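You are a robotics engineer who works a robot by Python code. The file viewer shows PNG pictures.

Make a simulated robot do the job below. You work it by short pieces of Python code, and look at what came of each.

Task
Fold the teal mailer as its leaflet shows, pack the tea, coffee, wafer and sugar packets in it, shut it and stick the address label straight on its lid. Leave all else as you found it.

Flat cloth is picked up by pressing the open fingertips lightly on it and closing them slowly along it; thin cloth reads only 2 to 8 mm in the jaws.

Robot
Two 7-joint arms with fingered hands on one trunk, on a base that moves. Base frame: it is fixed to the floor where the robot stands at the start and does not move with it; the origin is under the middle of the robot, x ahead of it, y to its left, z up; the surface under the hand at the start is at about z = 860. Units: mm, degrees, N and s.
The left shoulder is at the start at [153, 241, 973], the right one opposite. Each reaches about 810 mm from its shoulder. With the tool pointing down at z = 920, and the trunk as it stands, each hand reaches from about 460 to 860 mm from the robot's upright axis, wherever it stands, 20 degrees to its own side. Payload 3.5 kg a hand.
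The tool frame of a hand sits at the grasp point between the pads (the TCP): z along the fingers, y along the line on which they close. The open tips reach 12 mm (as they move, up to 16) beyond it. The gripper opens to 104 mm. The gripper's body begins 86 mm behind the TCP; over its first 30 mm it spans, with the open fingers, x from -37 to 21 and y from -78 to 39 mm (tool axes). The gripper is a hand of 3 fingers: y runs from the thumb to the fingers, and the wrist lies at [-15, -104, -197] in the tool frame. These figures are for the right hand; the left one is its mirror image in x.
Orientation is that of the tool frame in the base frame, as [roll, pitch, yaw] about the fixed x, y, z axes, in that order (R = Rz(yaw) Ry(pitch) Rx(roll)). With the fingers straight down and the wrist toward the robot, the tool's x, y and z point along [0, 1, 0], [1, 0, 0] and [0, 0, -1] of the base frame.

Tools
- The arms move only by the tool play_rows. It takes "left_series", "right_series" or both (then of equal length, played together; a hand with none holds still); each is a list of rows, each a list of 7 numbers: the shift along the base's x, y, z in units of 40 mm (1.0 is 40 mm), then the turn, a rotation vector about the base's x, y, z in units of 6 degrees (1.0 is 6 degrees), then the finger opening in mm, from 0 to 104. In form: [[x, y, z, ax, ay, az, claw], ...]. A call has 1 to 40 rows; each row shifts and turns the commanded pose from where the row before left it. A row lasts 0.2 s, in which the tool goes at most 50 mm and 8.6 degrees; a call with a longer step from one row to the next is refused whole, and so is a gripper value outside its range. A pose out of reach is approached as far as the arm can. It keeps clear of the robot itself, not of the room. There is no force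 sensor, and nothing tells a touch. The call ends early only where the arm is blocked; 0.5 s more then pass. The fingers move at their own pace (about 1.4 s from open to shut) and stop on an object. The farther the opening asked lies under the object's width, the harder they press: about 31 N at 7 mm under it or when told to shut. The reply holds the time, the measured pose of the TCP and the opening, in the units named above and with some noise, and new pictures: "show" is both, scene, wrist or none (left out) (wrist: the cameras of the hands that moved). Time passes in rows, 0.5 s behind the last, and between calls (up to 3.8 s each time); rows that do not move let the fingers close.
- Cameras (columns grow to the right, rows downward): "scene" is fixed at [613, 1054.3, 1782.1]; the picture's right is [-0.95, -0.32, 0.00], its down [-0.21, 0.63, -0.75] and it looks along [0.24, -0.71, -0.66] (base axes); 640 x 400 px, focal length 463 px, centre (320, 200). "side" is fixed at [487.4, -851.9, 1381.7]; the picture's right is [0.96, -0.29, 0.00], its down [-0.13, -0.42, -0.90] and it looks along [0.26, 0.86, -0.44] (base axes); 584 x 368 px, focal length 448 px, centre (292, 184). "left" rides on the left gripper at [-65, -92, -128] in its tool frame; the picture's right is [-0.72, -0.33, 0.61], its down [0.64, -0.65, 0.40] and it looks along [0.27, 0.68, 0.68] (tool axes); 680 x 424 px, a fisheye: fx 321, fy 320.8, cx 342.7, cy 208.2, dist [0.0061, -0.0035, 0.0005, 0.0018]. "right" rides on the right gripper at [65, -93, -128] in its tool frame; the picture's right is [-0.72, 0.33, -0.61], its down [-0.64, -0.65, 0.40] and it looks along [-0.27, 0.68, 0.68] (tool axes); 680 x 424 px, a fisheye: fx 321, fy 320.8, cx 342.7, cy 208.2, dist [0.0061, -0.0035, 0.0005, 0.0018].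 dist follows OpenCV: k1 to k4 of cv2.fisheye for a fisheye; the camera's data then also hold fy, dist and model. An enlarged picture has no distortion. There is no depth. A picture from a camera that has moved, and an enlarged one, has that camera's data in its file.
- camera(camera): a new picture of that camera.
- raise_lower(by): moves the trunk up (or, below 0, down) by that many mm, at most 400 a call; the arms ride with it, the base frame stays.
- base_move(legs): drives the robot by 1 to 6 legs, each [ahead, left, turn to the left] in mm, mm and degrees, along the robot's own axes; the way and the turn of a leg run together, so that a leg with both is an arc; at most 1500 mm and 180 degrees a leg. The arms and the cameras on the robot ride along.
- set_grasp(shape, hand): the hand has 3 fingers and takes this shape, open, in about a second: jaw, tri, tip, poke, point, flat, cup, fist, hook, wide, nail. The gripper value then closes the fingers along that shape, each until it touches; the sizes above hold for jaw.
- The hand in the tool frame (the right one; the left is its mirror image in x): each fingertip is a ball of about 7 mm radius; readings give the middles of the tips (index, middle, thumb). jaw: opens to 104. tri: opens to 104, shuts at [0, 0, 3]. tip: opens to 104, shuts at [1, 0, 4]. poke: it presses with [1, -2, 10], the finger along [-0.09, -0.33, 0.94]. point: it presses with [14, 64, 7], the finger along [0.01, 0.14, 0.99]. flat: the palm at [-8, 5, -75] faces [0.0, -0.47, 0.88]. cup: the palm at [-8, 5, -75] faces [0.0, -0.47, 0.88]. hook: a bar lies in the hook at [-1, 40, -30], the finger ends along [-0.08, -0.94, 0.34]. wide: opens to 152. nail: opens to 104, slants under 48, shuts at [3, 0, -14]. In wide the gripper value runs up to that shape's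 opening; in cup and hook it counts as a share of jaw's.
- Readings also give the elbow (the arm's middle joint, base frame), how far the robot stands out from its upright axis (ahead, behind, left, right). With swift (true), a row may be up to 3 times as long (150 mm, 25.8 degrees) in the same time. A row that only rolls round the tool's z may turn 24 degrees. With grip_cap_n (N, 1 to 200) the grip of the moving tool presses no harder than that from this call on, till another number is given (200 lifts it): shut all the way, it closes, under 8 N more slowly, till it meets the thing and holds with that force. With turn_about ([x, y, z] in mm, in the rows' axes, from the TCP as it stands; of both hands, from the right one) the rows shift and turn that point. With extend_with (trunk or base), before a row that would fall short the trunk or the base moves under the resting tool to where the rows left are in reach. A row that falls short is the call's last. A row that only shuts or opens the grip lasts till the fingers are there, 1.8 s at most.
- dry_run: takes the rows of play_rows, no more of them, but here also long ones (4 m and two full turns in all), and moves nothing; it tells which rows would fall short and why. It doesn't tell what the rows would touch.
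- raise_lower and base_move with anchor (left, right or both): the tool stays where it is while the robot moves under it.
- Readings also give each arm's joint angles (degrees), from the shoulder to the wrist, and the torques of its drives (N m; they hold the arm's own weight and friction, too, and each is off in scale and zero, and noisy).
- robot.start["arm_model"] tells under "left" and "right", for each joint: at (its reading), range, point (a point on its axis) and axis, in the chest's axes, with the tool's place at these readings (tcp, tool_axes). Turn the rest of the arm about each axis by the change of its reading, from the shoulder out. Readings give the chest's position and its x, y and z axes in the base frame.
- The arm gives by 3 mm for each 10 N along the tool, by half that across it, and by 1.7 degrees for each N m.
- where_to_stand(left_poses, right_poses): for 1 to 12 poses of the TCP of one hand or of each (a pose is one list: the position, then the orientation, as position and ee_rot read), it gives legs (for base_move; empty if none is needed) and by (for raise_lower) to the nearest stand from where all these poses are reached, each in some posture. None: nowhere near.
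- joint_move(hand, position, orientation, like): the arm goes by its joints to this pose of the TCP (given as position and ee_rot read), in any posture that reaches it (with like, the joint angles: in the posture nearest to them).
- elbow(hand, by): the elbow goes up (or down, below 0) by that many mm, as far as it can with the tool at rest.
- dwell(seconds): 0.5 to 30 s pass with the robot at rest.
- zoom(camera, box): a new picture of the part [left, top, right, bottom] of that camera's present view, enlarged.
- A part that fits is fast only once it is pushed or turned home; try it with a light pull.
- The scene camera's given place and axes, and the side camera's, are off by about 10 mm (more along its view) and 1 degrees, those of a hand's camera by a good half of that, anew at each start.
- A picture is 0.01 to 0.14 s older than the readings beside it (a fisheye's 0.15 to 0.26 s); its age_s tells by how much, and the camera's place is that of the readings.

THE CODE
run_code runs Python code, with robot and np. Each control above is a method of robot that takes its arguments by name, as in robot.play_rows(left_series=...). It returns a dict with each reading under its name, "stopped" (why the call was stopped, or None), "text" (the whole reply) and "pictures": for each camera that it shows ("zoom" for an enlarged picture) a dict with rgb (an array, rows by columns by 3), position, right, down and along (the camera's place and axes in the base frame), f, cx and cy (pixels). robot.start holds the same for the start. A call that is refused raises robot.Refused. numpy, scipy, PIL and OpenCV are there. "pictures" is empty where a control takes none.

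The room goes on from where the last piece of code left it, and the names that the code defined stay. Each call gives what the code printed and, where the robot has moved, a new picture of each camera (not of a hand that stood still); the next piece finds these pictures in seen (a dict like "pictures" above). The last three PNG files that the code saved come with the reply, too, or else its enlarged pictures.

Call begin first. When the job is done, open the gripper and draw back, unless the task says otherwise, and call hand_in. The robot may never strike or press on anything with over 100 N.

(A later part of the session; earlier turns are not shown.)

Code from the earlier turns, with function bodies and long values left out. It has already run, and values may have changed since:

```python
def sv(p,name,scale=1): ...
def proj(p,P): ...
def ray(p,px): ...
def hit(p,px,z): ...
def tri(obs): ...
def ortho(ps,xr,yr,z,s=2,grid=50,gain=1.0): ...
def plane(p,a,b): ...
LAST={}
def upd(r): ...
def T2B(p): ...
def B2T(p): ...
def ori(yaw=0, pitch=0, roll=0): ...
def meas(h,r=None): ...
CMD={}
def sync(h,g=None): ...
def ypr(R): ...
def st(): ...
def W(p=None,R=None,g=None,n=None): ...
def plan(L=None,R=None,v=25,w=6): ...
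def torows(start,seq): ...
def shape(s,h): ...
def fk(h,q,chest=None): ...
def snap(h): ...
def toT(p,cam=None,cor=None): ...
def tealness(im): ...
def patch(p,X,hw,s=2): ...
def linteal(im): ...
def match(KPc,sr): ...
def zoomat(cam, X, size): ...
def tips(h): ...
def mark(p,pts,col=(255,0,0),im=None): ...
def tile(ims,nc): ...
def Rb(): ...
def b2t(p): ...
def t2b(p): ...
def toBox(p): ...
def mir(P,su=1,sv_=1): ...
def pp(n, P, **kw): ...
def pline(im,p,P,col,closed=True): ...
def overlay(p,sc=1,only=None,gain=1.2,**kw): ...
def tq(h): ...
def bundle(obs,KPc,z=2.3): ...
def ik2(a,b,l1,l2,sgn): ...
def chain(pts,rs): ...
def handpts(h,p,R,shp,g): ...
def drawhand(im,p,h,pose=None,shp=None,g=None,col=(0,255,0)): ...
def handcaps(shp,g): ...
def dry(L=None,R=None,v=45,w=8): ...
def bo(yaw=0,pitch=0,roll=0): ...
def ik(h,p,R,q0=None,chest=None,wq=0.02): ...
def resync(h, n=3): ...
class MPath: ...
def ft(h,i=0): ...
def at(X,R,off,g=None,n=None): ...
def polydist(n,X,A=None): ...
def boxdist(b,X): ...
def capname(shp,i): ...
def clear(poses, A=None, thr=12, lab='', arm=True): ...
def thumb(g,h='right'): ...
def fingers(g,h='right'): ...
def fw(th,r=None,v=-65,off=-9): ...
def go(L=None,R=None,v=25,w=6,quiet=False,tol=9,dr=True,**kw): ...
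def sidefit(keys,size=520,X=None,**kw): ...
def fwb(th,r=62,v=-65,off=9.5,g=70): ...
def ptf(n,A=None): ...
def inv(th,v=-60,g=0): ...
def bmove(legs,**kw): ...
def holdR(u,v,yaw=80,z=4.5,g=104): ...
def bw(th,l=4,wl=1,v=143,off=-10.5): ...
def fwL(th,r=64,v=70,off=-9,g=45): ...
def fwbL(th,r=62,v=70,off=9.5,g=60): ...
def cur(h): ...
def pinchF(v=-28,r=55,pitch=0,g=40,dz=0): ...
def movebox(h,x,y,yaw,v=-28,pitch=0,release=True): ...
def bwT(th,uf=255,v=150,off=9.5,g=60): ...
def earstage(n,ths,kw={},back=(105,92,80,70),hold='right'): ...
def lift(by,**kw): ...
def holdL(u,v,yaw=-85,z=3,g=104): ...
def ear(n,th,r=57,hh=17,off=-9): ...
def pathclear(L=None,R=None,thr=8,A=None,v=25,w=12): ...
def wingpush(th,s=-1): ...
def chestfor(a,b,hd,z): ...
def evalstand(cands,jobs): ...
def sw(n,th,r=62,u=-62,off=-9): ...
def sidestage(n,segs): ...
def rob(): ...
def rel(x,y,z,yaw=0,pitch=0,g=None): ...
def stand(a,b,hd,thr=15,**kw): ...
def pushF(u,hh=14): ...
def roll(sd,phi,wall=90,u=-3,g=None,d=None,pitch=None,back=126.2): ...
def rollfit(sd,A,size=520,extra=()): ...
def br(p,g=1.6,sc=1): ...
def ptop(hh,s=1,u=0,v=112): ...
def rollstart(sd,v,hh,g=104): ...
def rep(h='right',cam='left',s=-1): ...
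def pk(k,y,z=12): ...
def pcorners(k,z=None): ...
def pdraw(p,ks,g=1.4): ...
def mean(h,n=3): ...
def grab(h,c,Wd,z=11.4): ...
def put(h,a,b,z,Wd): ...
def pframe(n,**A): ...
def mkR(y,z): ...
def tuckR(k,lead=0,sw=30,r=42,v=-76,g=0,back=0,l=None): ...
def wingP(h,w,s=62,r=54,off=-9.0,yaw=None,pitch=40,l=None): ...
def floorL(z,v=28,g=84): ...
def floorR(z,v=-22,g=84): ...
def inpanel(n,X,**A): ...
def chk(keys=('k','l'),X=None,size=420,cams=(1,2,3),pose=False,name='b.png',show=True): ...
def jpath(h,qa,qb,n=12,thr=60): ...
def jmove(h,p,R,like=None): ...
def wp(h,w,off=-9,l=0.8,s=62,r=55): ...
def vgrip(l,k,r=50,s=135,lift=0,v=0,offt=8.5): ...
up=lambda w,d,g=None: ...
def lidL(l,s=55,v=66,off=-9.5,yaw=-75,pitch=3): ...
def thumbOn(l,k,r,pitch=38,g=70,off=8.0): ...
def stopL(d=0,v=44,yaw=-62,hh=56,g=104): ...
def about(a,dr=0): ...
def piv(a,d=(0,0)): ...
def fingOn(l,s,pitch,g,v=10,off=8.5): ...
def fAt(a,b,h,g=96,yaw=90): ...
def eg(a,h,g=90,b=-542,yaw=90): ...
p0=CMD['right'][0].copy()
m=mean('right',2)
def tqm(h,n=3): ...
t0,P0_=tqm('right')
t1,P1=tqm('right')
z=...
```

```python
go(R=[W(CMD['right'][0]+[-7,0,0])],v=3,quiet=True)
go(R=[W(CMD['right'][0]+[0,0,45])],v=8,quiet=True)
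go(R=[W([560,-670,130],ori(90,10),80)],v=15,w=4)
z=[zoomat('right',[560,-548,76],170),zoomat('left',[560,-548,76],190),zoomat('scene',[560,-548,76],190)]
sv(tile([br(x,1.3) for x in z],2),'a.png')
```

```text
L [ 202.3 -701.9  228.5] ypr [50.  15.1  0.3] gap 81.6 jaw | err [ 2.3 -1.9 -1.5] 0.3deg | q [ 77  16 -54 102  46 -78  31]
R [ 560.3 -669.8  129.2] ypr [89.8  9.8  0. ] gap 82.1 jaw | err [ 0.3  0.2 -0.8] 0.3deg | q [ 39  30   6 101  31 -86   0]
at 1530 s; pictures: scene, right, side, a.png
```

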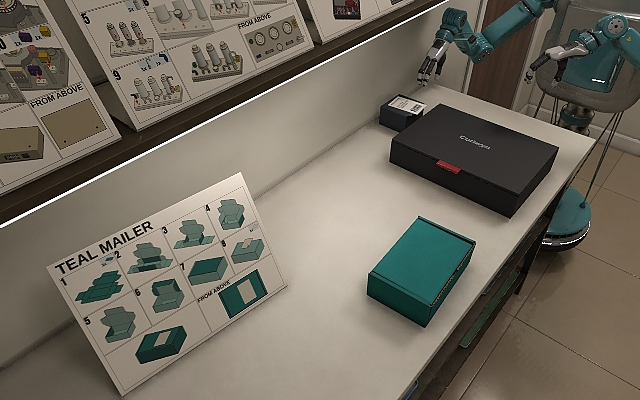

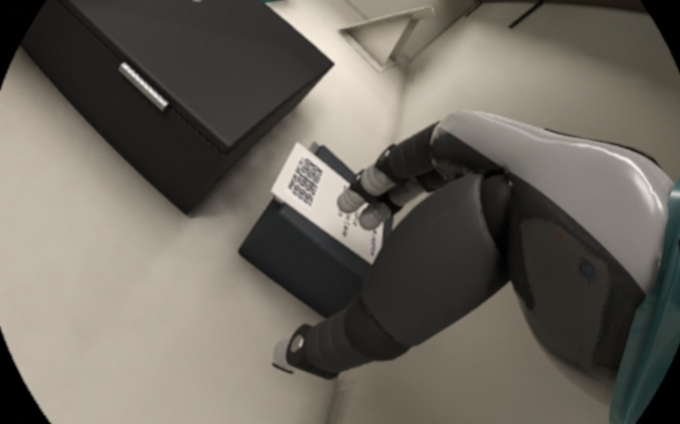

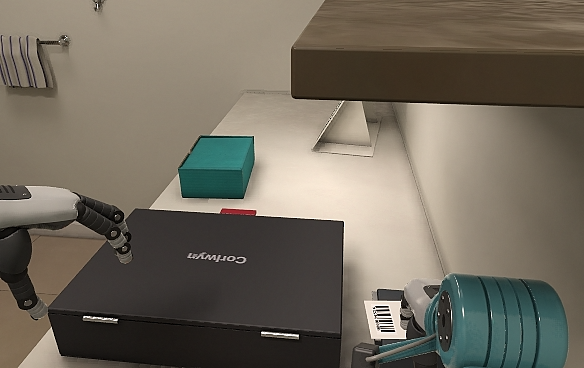

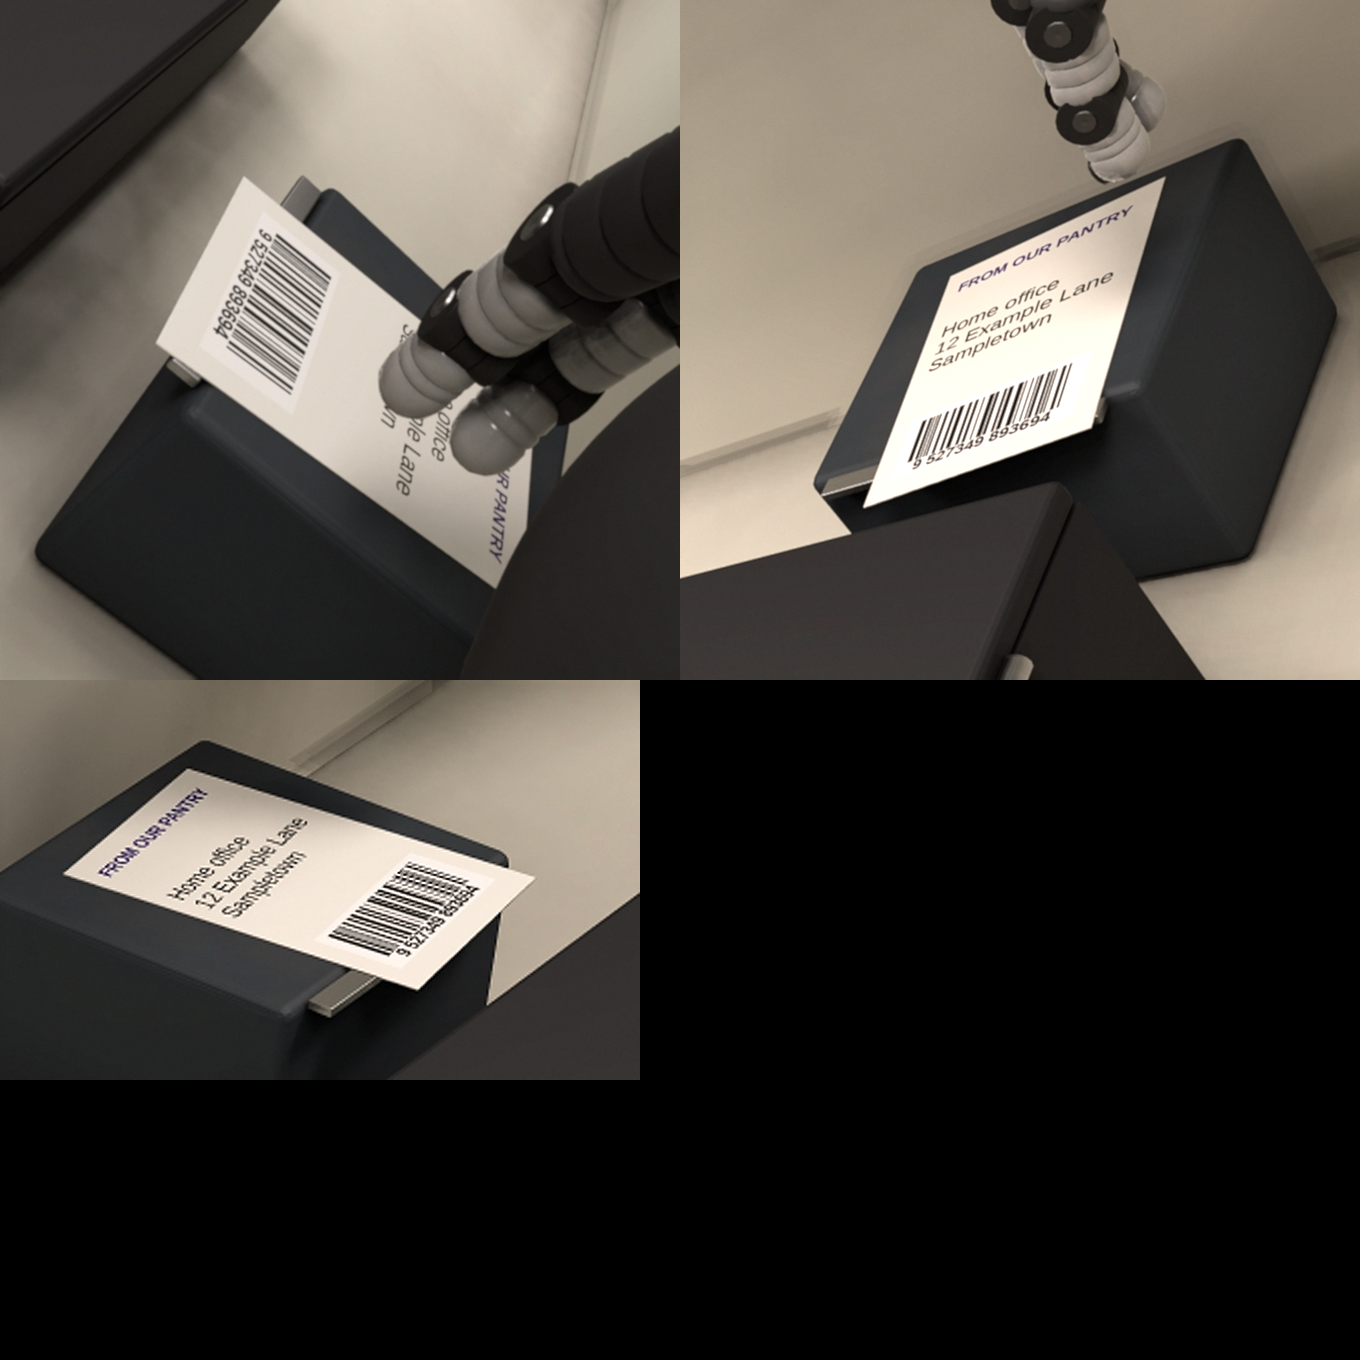

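```python
r_,l_,s_=z
O={'nl':[(r_,(244,177)),(l_,(184,507)),(s_,(417,310))],'nr':[(r_,(157,343)),(l_,(413,428)),(s_,(535,198))],'fr':[(l_,(485,177)),(s_,(187,89))],'fl':[(l_,(270,275)),(s_,(64,194))],
 'disp_nr':[(r_,(186,422)),(l_,(457,391)),(s_,(508,178))],'disp_fr':[(l_,(560,139)),(s_,(205,61))],'disp_nl':[(r_,(333,189)),(l_,(134,484)),(s_,(288,335))],'bar_l':[(r_,(301,176)),(l_,(141,491)),(s_,(331,329))]}
for k,v in O.items(): X,e=tri(v);print(k,X.round(1),np.round(e,1))
sv(tile([ortho(l_,(470,670),(-650,-470),74.5,3,20),ortho(s_,(470,670),(-650,-470),74.5,3,20)],2),'a.png')
```

```text
nl [ 508.5 -517.2   73.9] [1.1 1.  1.4]
nr [ 516.3 -592.5   73.6] [1.2 1.1 1.3]
fr [ 628.5 -581.2   73.1] [0.7 0.7]
fl [ 620.6 -506.4   73.5] [1. 1.]
disp_nr [ 530.9 -601.2   70.7] [1.2 0.7 1.4]
disp_fr [ 635.6 -601.7   71.4] [0.6 0.6]
disp_nl [ 530.7 -485.4   72. ] [1.7 0.8 1.8]
bar_l [ 521.6 -494.    73.6] [0.6 1.7 1.7]
at 1530 s; pictures: a.png
```

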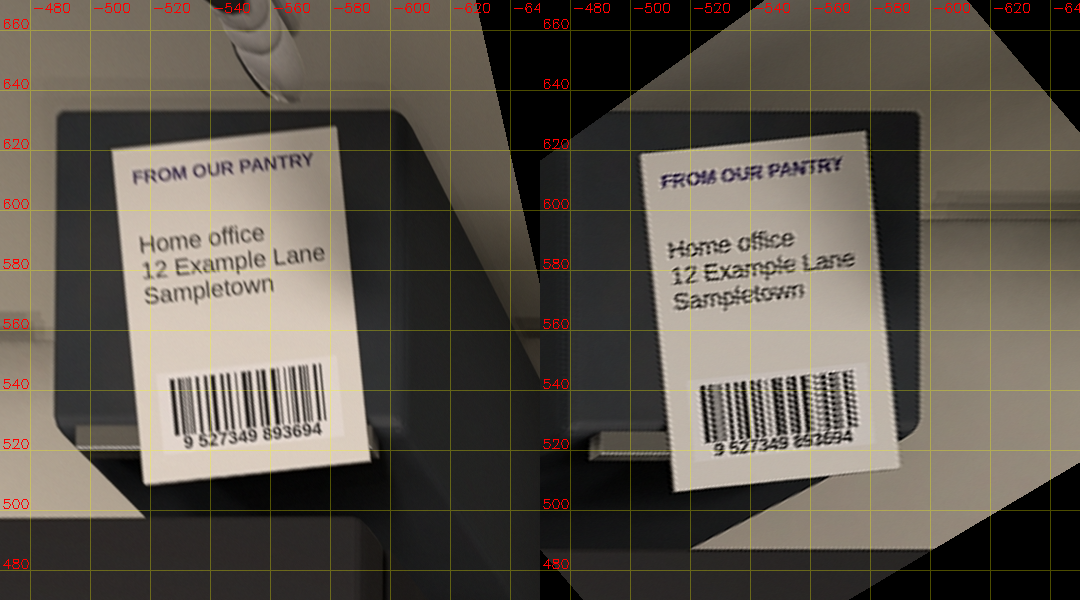

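```python
def mAt(a,b,h,g=104): return at([a,b,h],ori(90,0),[-11,59,3.6],g)
R=[W([520,-600,130],ori(90,0),104),mAt(513,-500,115),mAt(513,-500,92)]
pathclear(None,R,thr=6);go(R=R,v=14,w=4,quiet=True)
e=mean('right',2)-CMD['right'][0];print(e,tips('right').round(1).tolist())
go(R=[mAt(513-e[0],-500,75.3)],v=4,quiet=True);t,P=tqm('right',2);print(P.round(1).tolist())
dz=75.0-P[1,2];da=515.5-P[1,0]
p0=CMD['right'][0]+[da,0,dz];go(R=[W(p0,n=2)],quiet=True);t,P=tqm('right',2);print(P.round(1).tolist())
go(R=[W(p0+[0,-26,0])],v=2,quiet=True);t,P=tqm('right',2);print(P.round(1).tolist())
def labview(c=(560,-560)):
    z=[zoomat('left',[c[0],c[1],76],200),zoomat('scene',[c[0],c[1],76],200),zoomat('right',[c[0]-20,c[1],76],190)]
    sv(tile([ortho(x,(480,670),(-670,-480),74.2,3,20) for x in z],3),'a.png');return z
z=labview()
```

```text
[ 2.  -0.2  1.7] [[497.8, -499.9, 94.8], [515.6, -500.0, 93.6], [503.7, -619.2, 96.3]]
[[493.9, -500.9, 77.1], [511.7, -501.0, 75.8], [499.8, -620.2, 78.6]]
[[498.1, -501.5, 76.1], [515.9, -501.6, 74.8], [503.9, -620.8, 77.6]]
[[499.3, -523.7, 75.9], [517.1, -523.8, 74.6], [505.2, -643.0, 77.4]]
at 1542 s; pictures: scene, right, side, a.png
```

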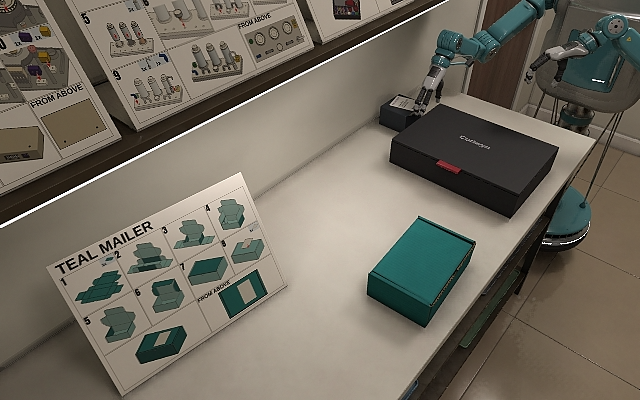

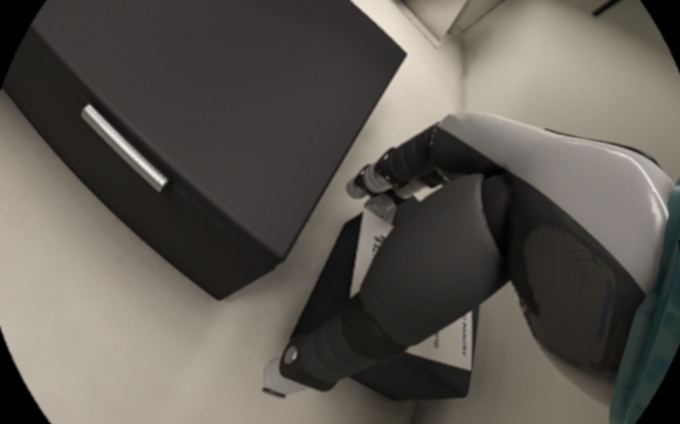

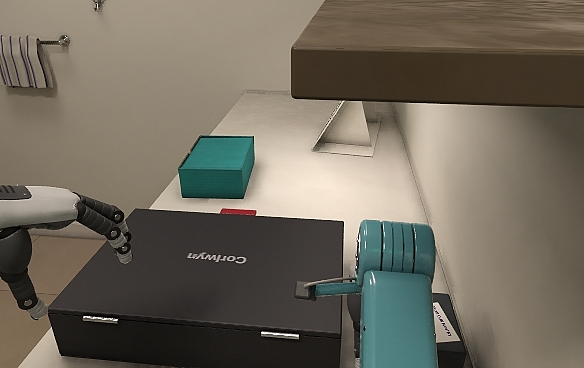

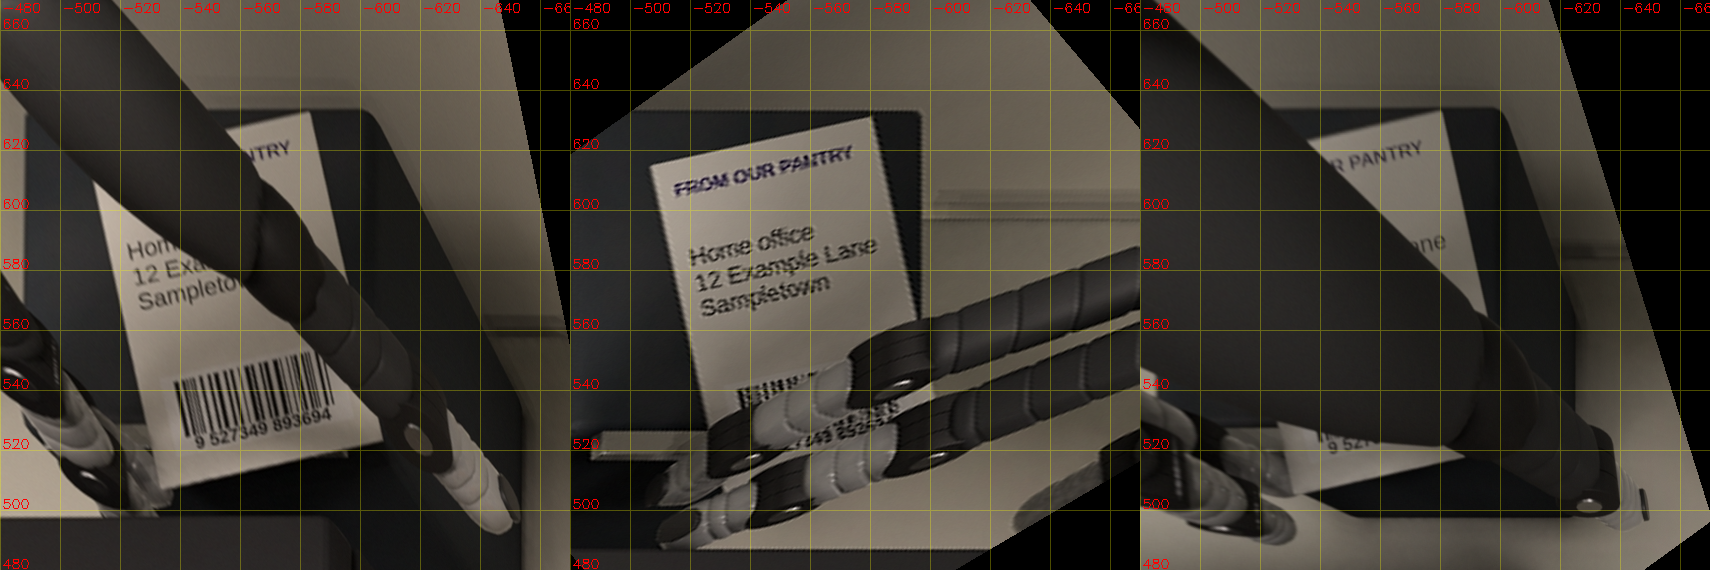

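```python
go(R=[W(p0+[-1,-56,0])],v=2,quiet=True);t,P=tqm('right',1);print(P.round(1).tolist())
z=labview((570,-570))
```

```text
[[497.5, -554.9, 76.1], [515.3, -555.0, 74.9], [503.4, -674.2, 77.6]]
at 1546 s; pictures: scene, right, side, a.png
```

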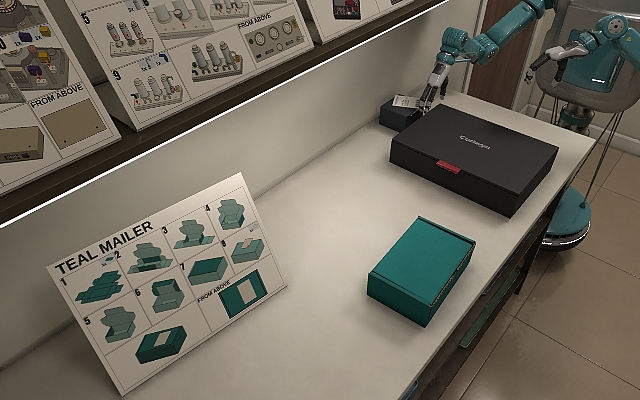

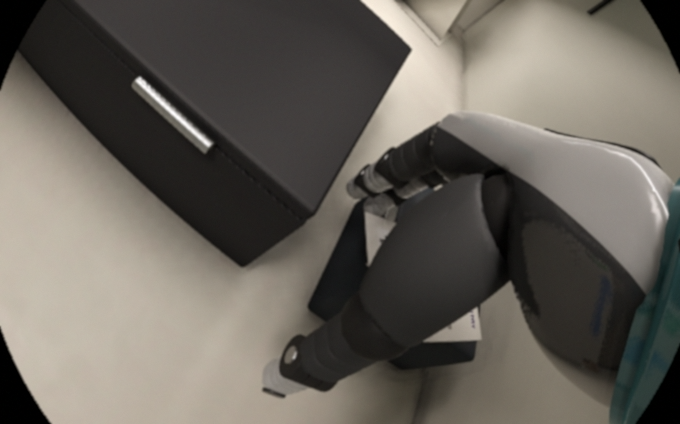

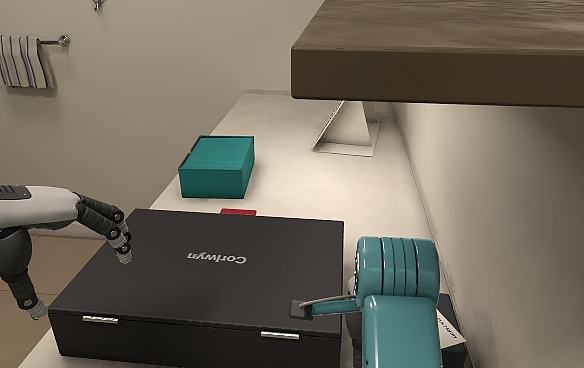

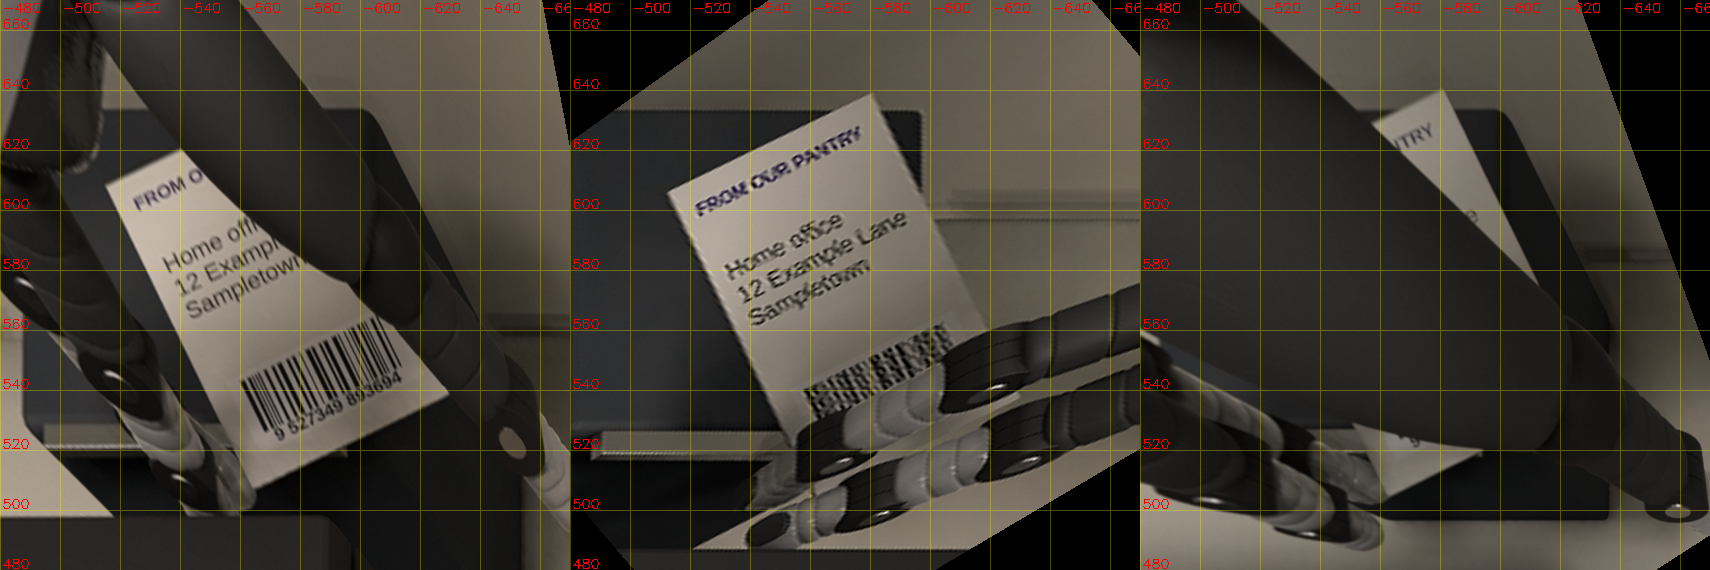

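```python
import inspect
z=labview()
sv(tile([x['rgb'] for x in z],2),'b.png')
st(); print(tips('right'))
```

```text
L [ 202.2 -701.7  228.4] ypr [50.  15.1  0.3] gap 81.6 jaw | err [ 2.2 -1.7 -1.6] 0.3deg | q [ 77  16 -54 102  46 -78  31]
R [ 503.7 -614.2   78.7] ypr [89.7 -0.   0.1] gap 98.4 jaw | err [0.8 0.8 0.6] 0.3deg | q [ 51  22  -7  79  23 -84   2]
[[ 497.5 -554.9   76.1]
 [ 515.3 -555.    74.9]
 [ 503.4 -674.2   77.6]]
at 1546 s; pictures: a.png, b.png
```

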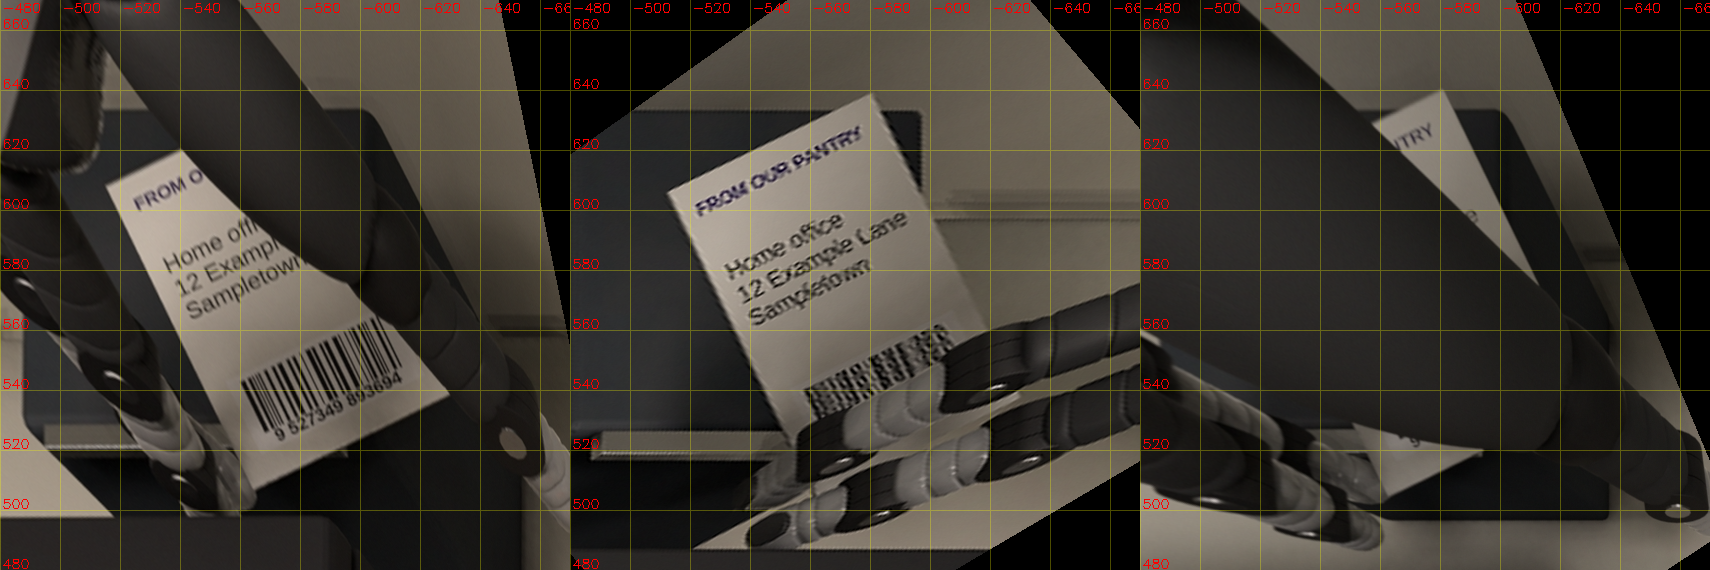

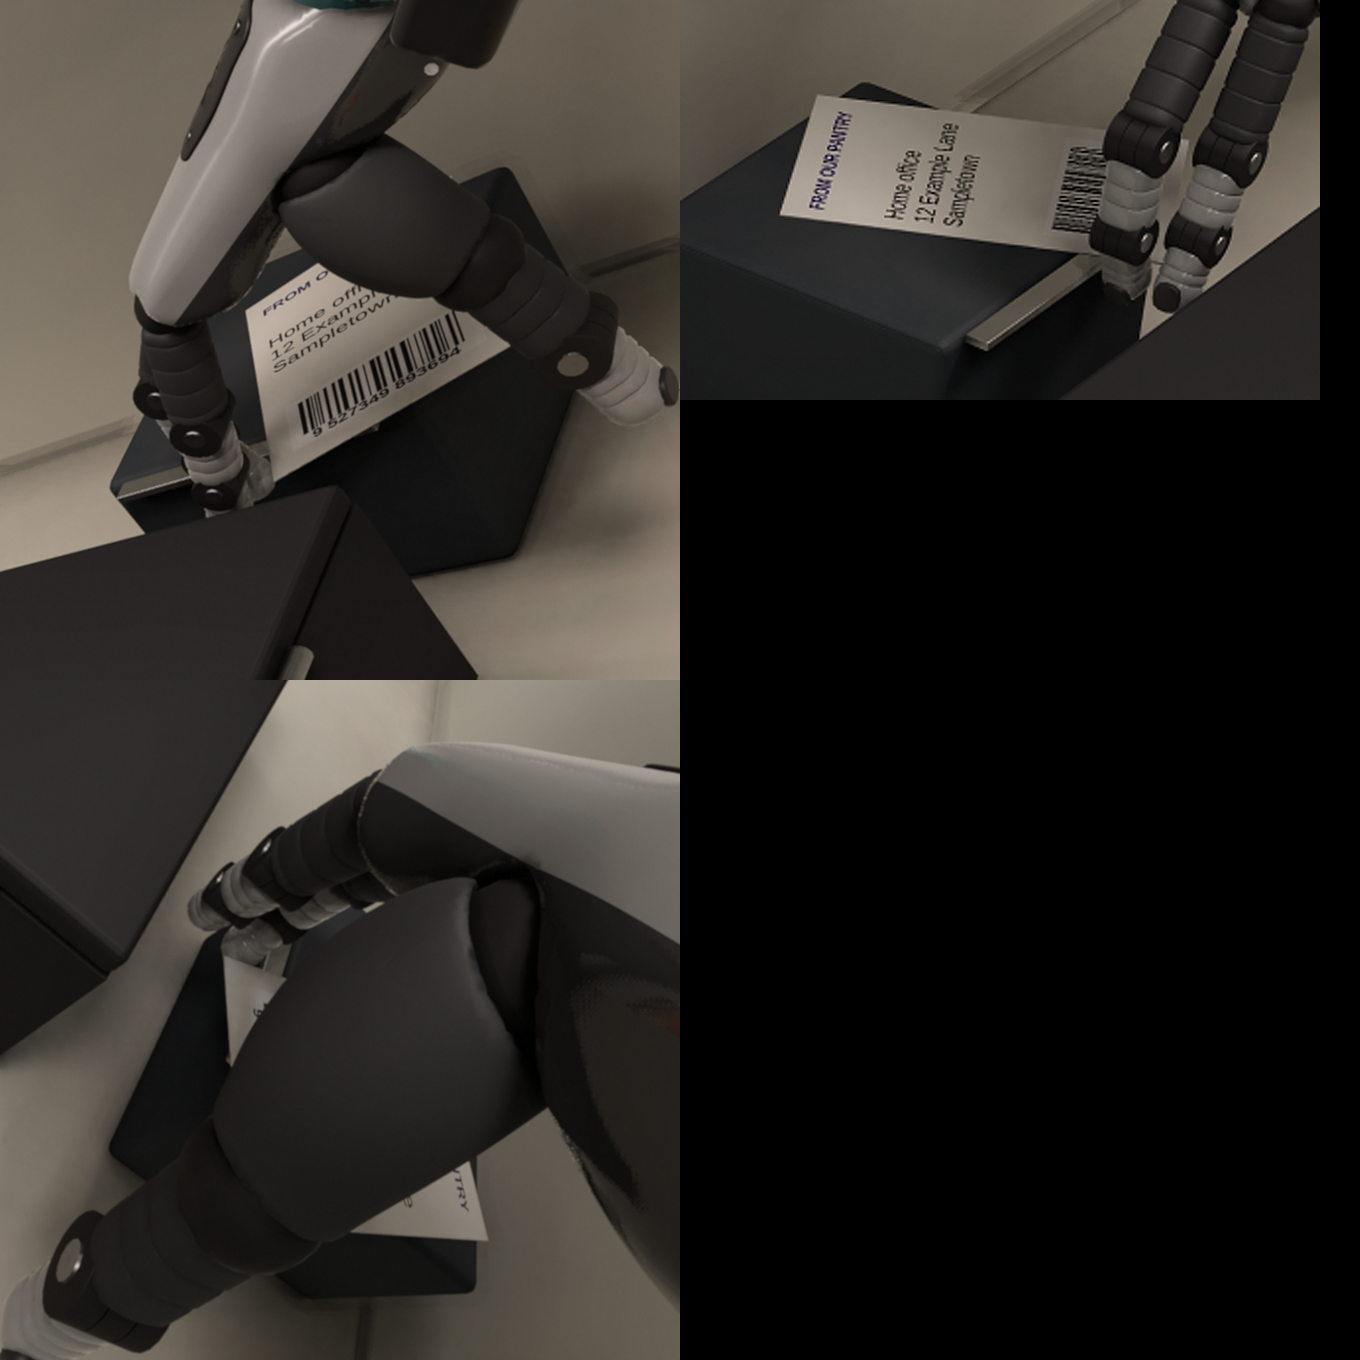

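```python
go(R=[W(p0+[0.5,-70,0])],v=2.5)
z=labview()
print(tips('right'))
```

```text
L [ 202.3 -701.7  228.5] ypr [50.  15.1  0.3] gap 81.6 jaw | err [ 2.3 -1.7 -1.5] 0.3deg | q [ 77  16 -54 102  46 -78  31]
R [ 504.3 -626.4   79.1] ypr [89.7  0.1  0.1] gap 98.4 jaw | err [-0.1  2.6  1. ] 0.3deg | q [ 48  23  -6  84  24 -86   3]
[[ 498.1 -567.1   76.6]
 [ 515.9 -567.2   75.4]
 [ 504.  -686.4   77.9]]
at 1547 s; pictures: scene, right, side, a.png
```

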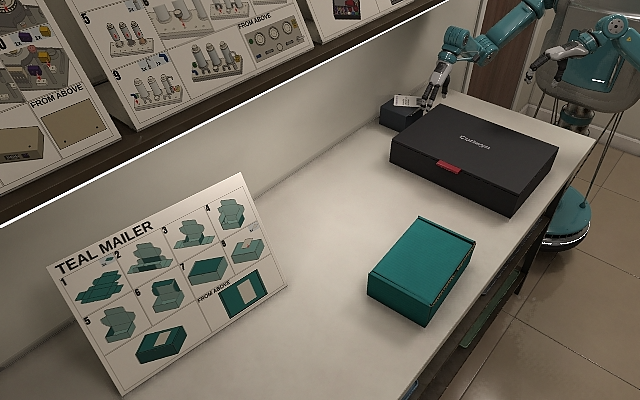

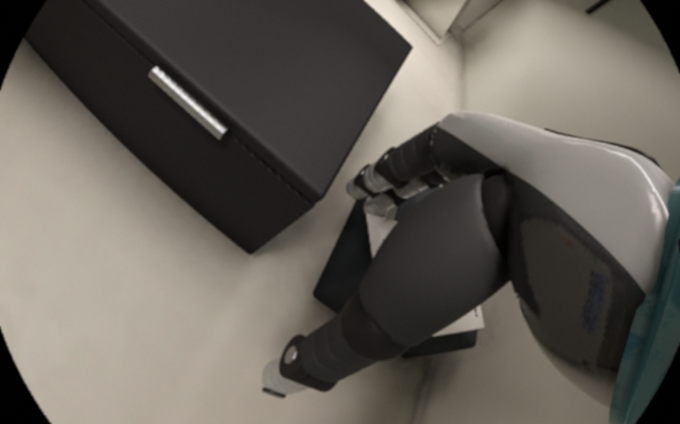

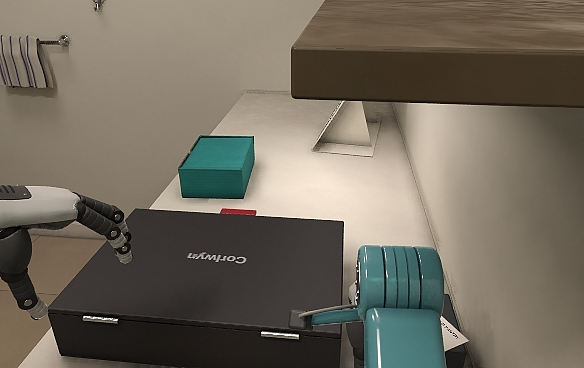

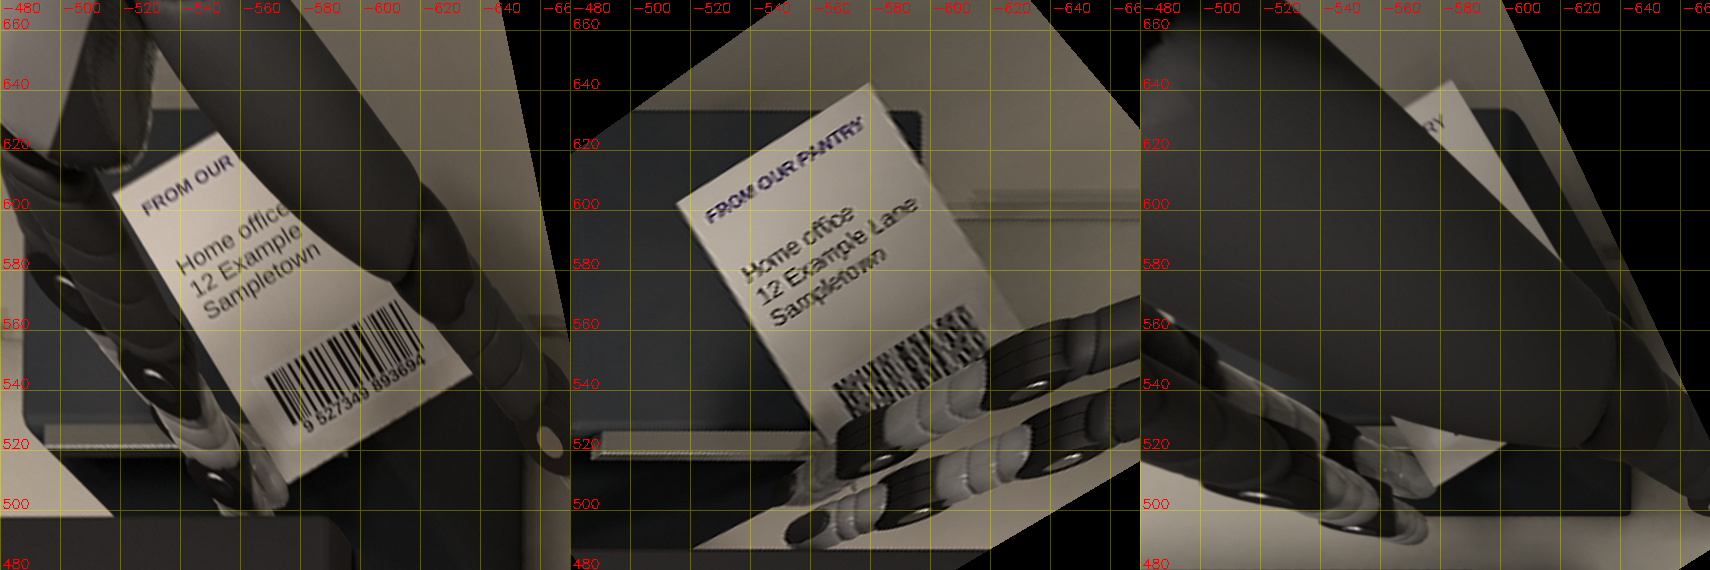

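```python
go(R=[W(p0+[3,-82,-0.5])],v=2.5)
z=labview()
print(tips('right'))
```

```text
L [ 202.2 -701.7  228.4] ypr [50.  15.1  0.3] gap 81.6 jaw | err [ 2.2 -1.7 -1.6] 0.3deg | q [ 77  16 -54 102  46 -78  31]
R [ 505.5 -639.9   76.4] ypr [89.7 -0.   0.1] gap 98.3 jaw | err [-1.4  1.1 -1.2] 0.3deg | q [ 46  24  -5  88  24 -87   4]
[[ 499.3 -580.6   73.8]
 [ 517.1 -580.7   72.6]
 [ 505.2 -699.9   75.3]]
at 1548 s; pictures: scene, right, side, a.png
```

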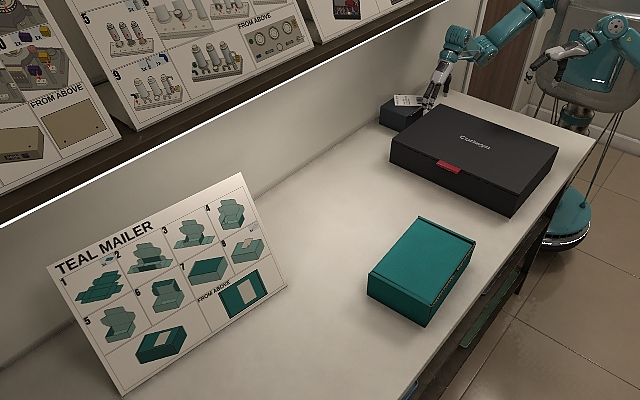

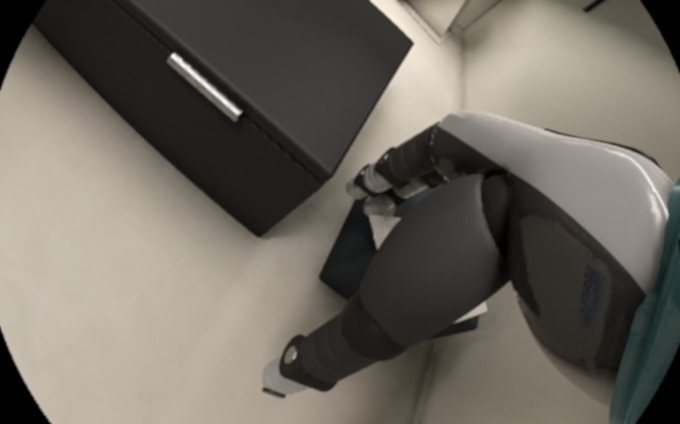

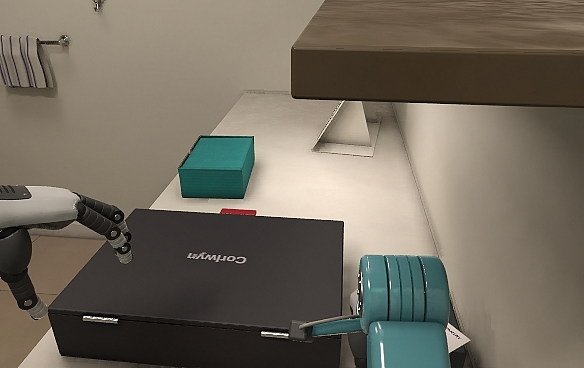

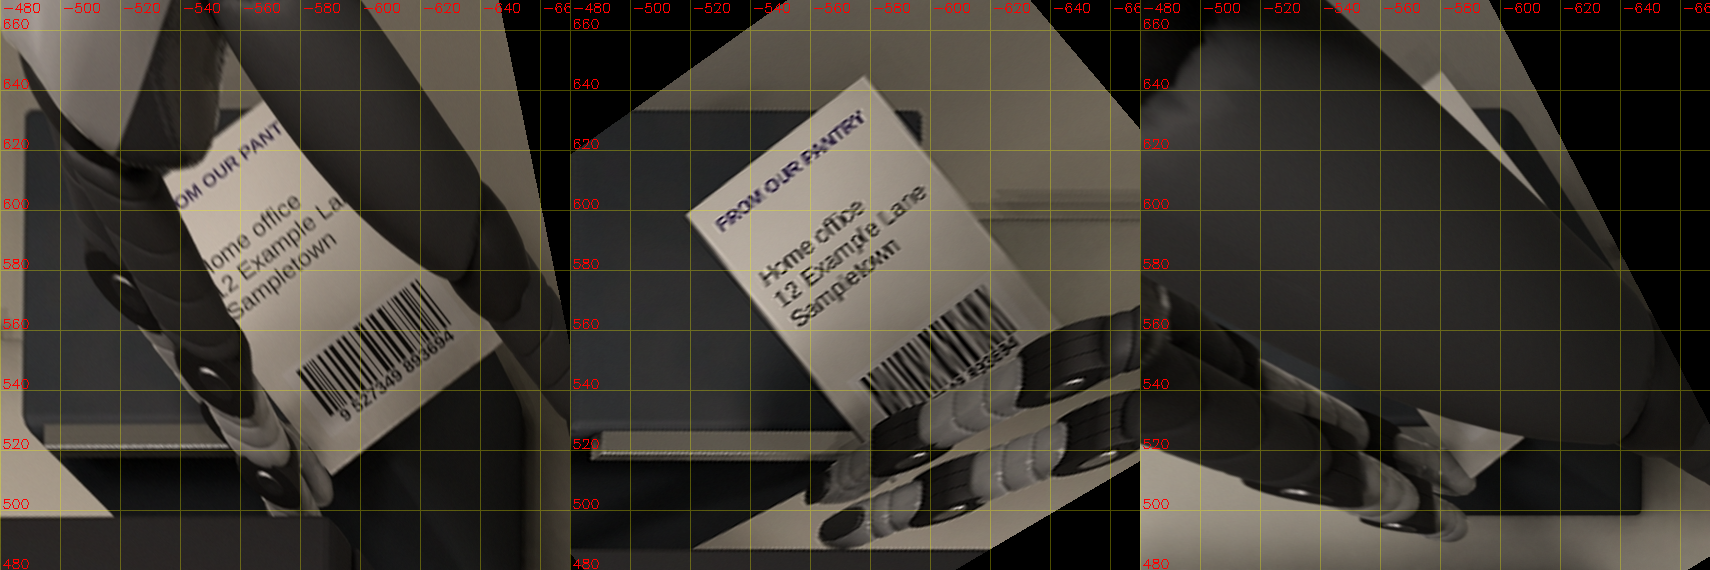

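```python
go(R=[W(p0+[-2,-75,1]),W(p0+[-3,-72,30])],v=3)
go(R=[W(p0+[-10,-150,70])],v=12)
z=labview()
sv(tile([x['rgb'] for x in z],2),'b.png')
```

```text
L [ 202.2 -701.8  228.4] ypr [50.  15.1  0.3] gap 81.6 jaw | err [ 2.2 -1.8 -1.6] 0.3deg | q [ 77  16 -54 102  46 -78  31]
R [ 499.6 -632.5  107.7] ypr [89.7 -0.   0.1] gap 98.3 jaw | err [-1.3 -1.5 -0.4] 0.3deg | q [ 51  23  -6  86  24 -90   4]
L [ 202.2 -701.7  228.4] ypr [50.  15.1  0.3] gap 81.6 jaw | err [ 2.2 -1.7 -1.6] 0.3deg | q [ 77  16 -54 102  46 -78  31]
R [ 494.  -707.7  148.9] ypr [89.7 -0.   0.1] gap 98.3 jaw | err [0.2 1.3 0.8] 0.3deg | q [  44   27   -1  109   28 -106   10]
at 1553 s; pictures: scene, right, side, a.png, b.png
```

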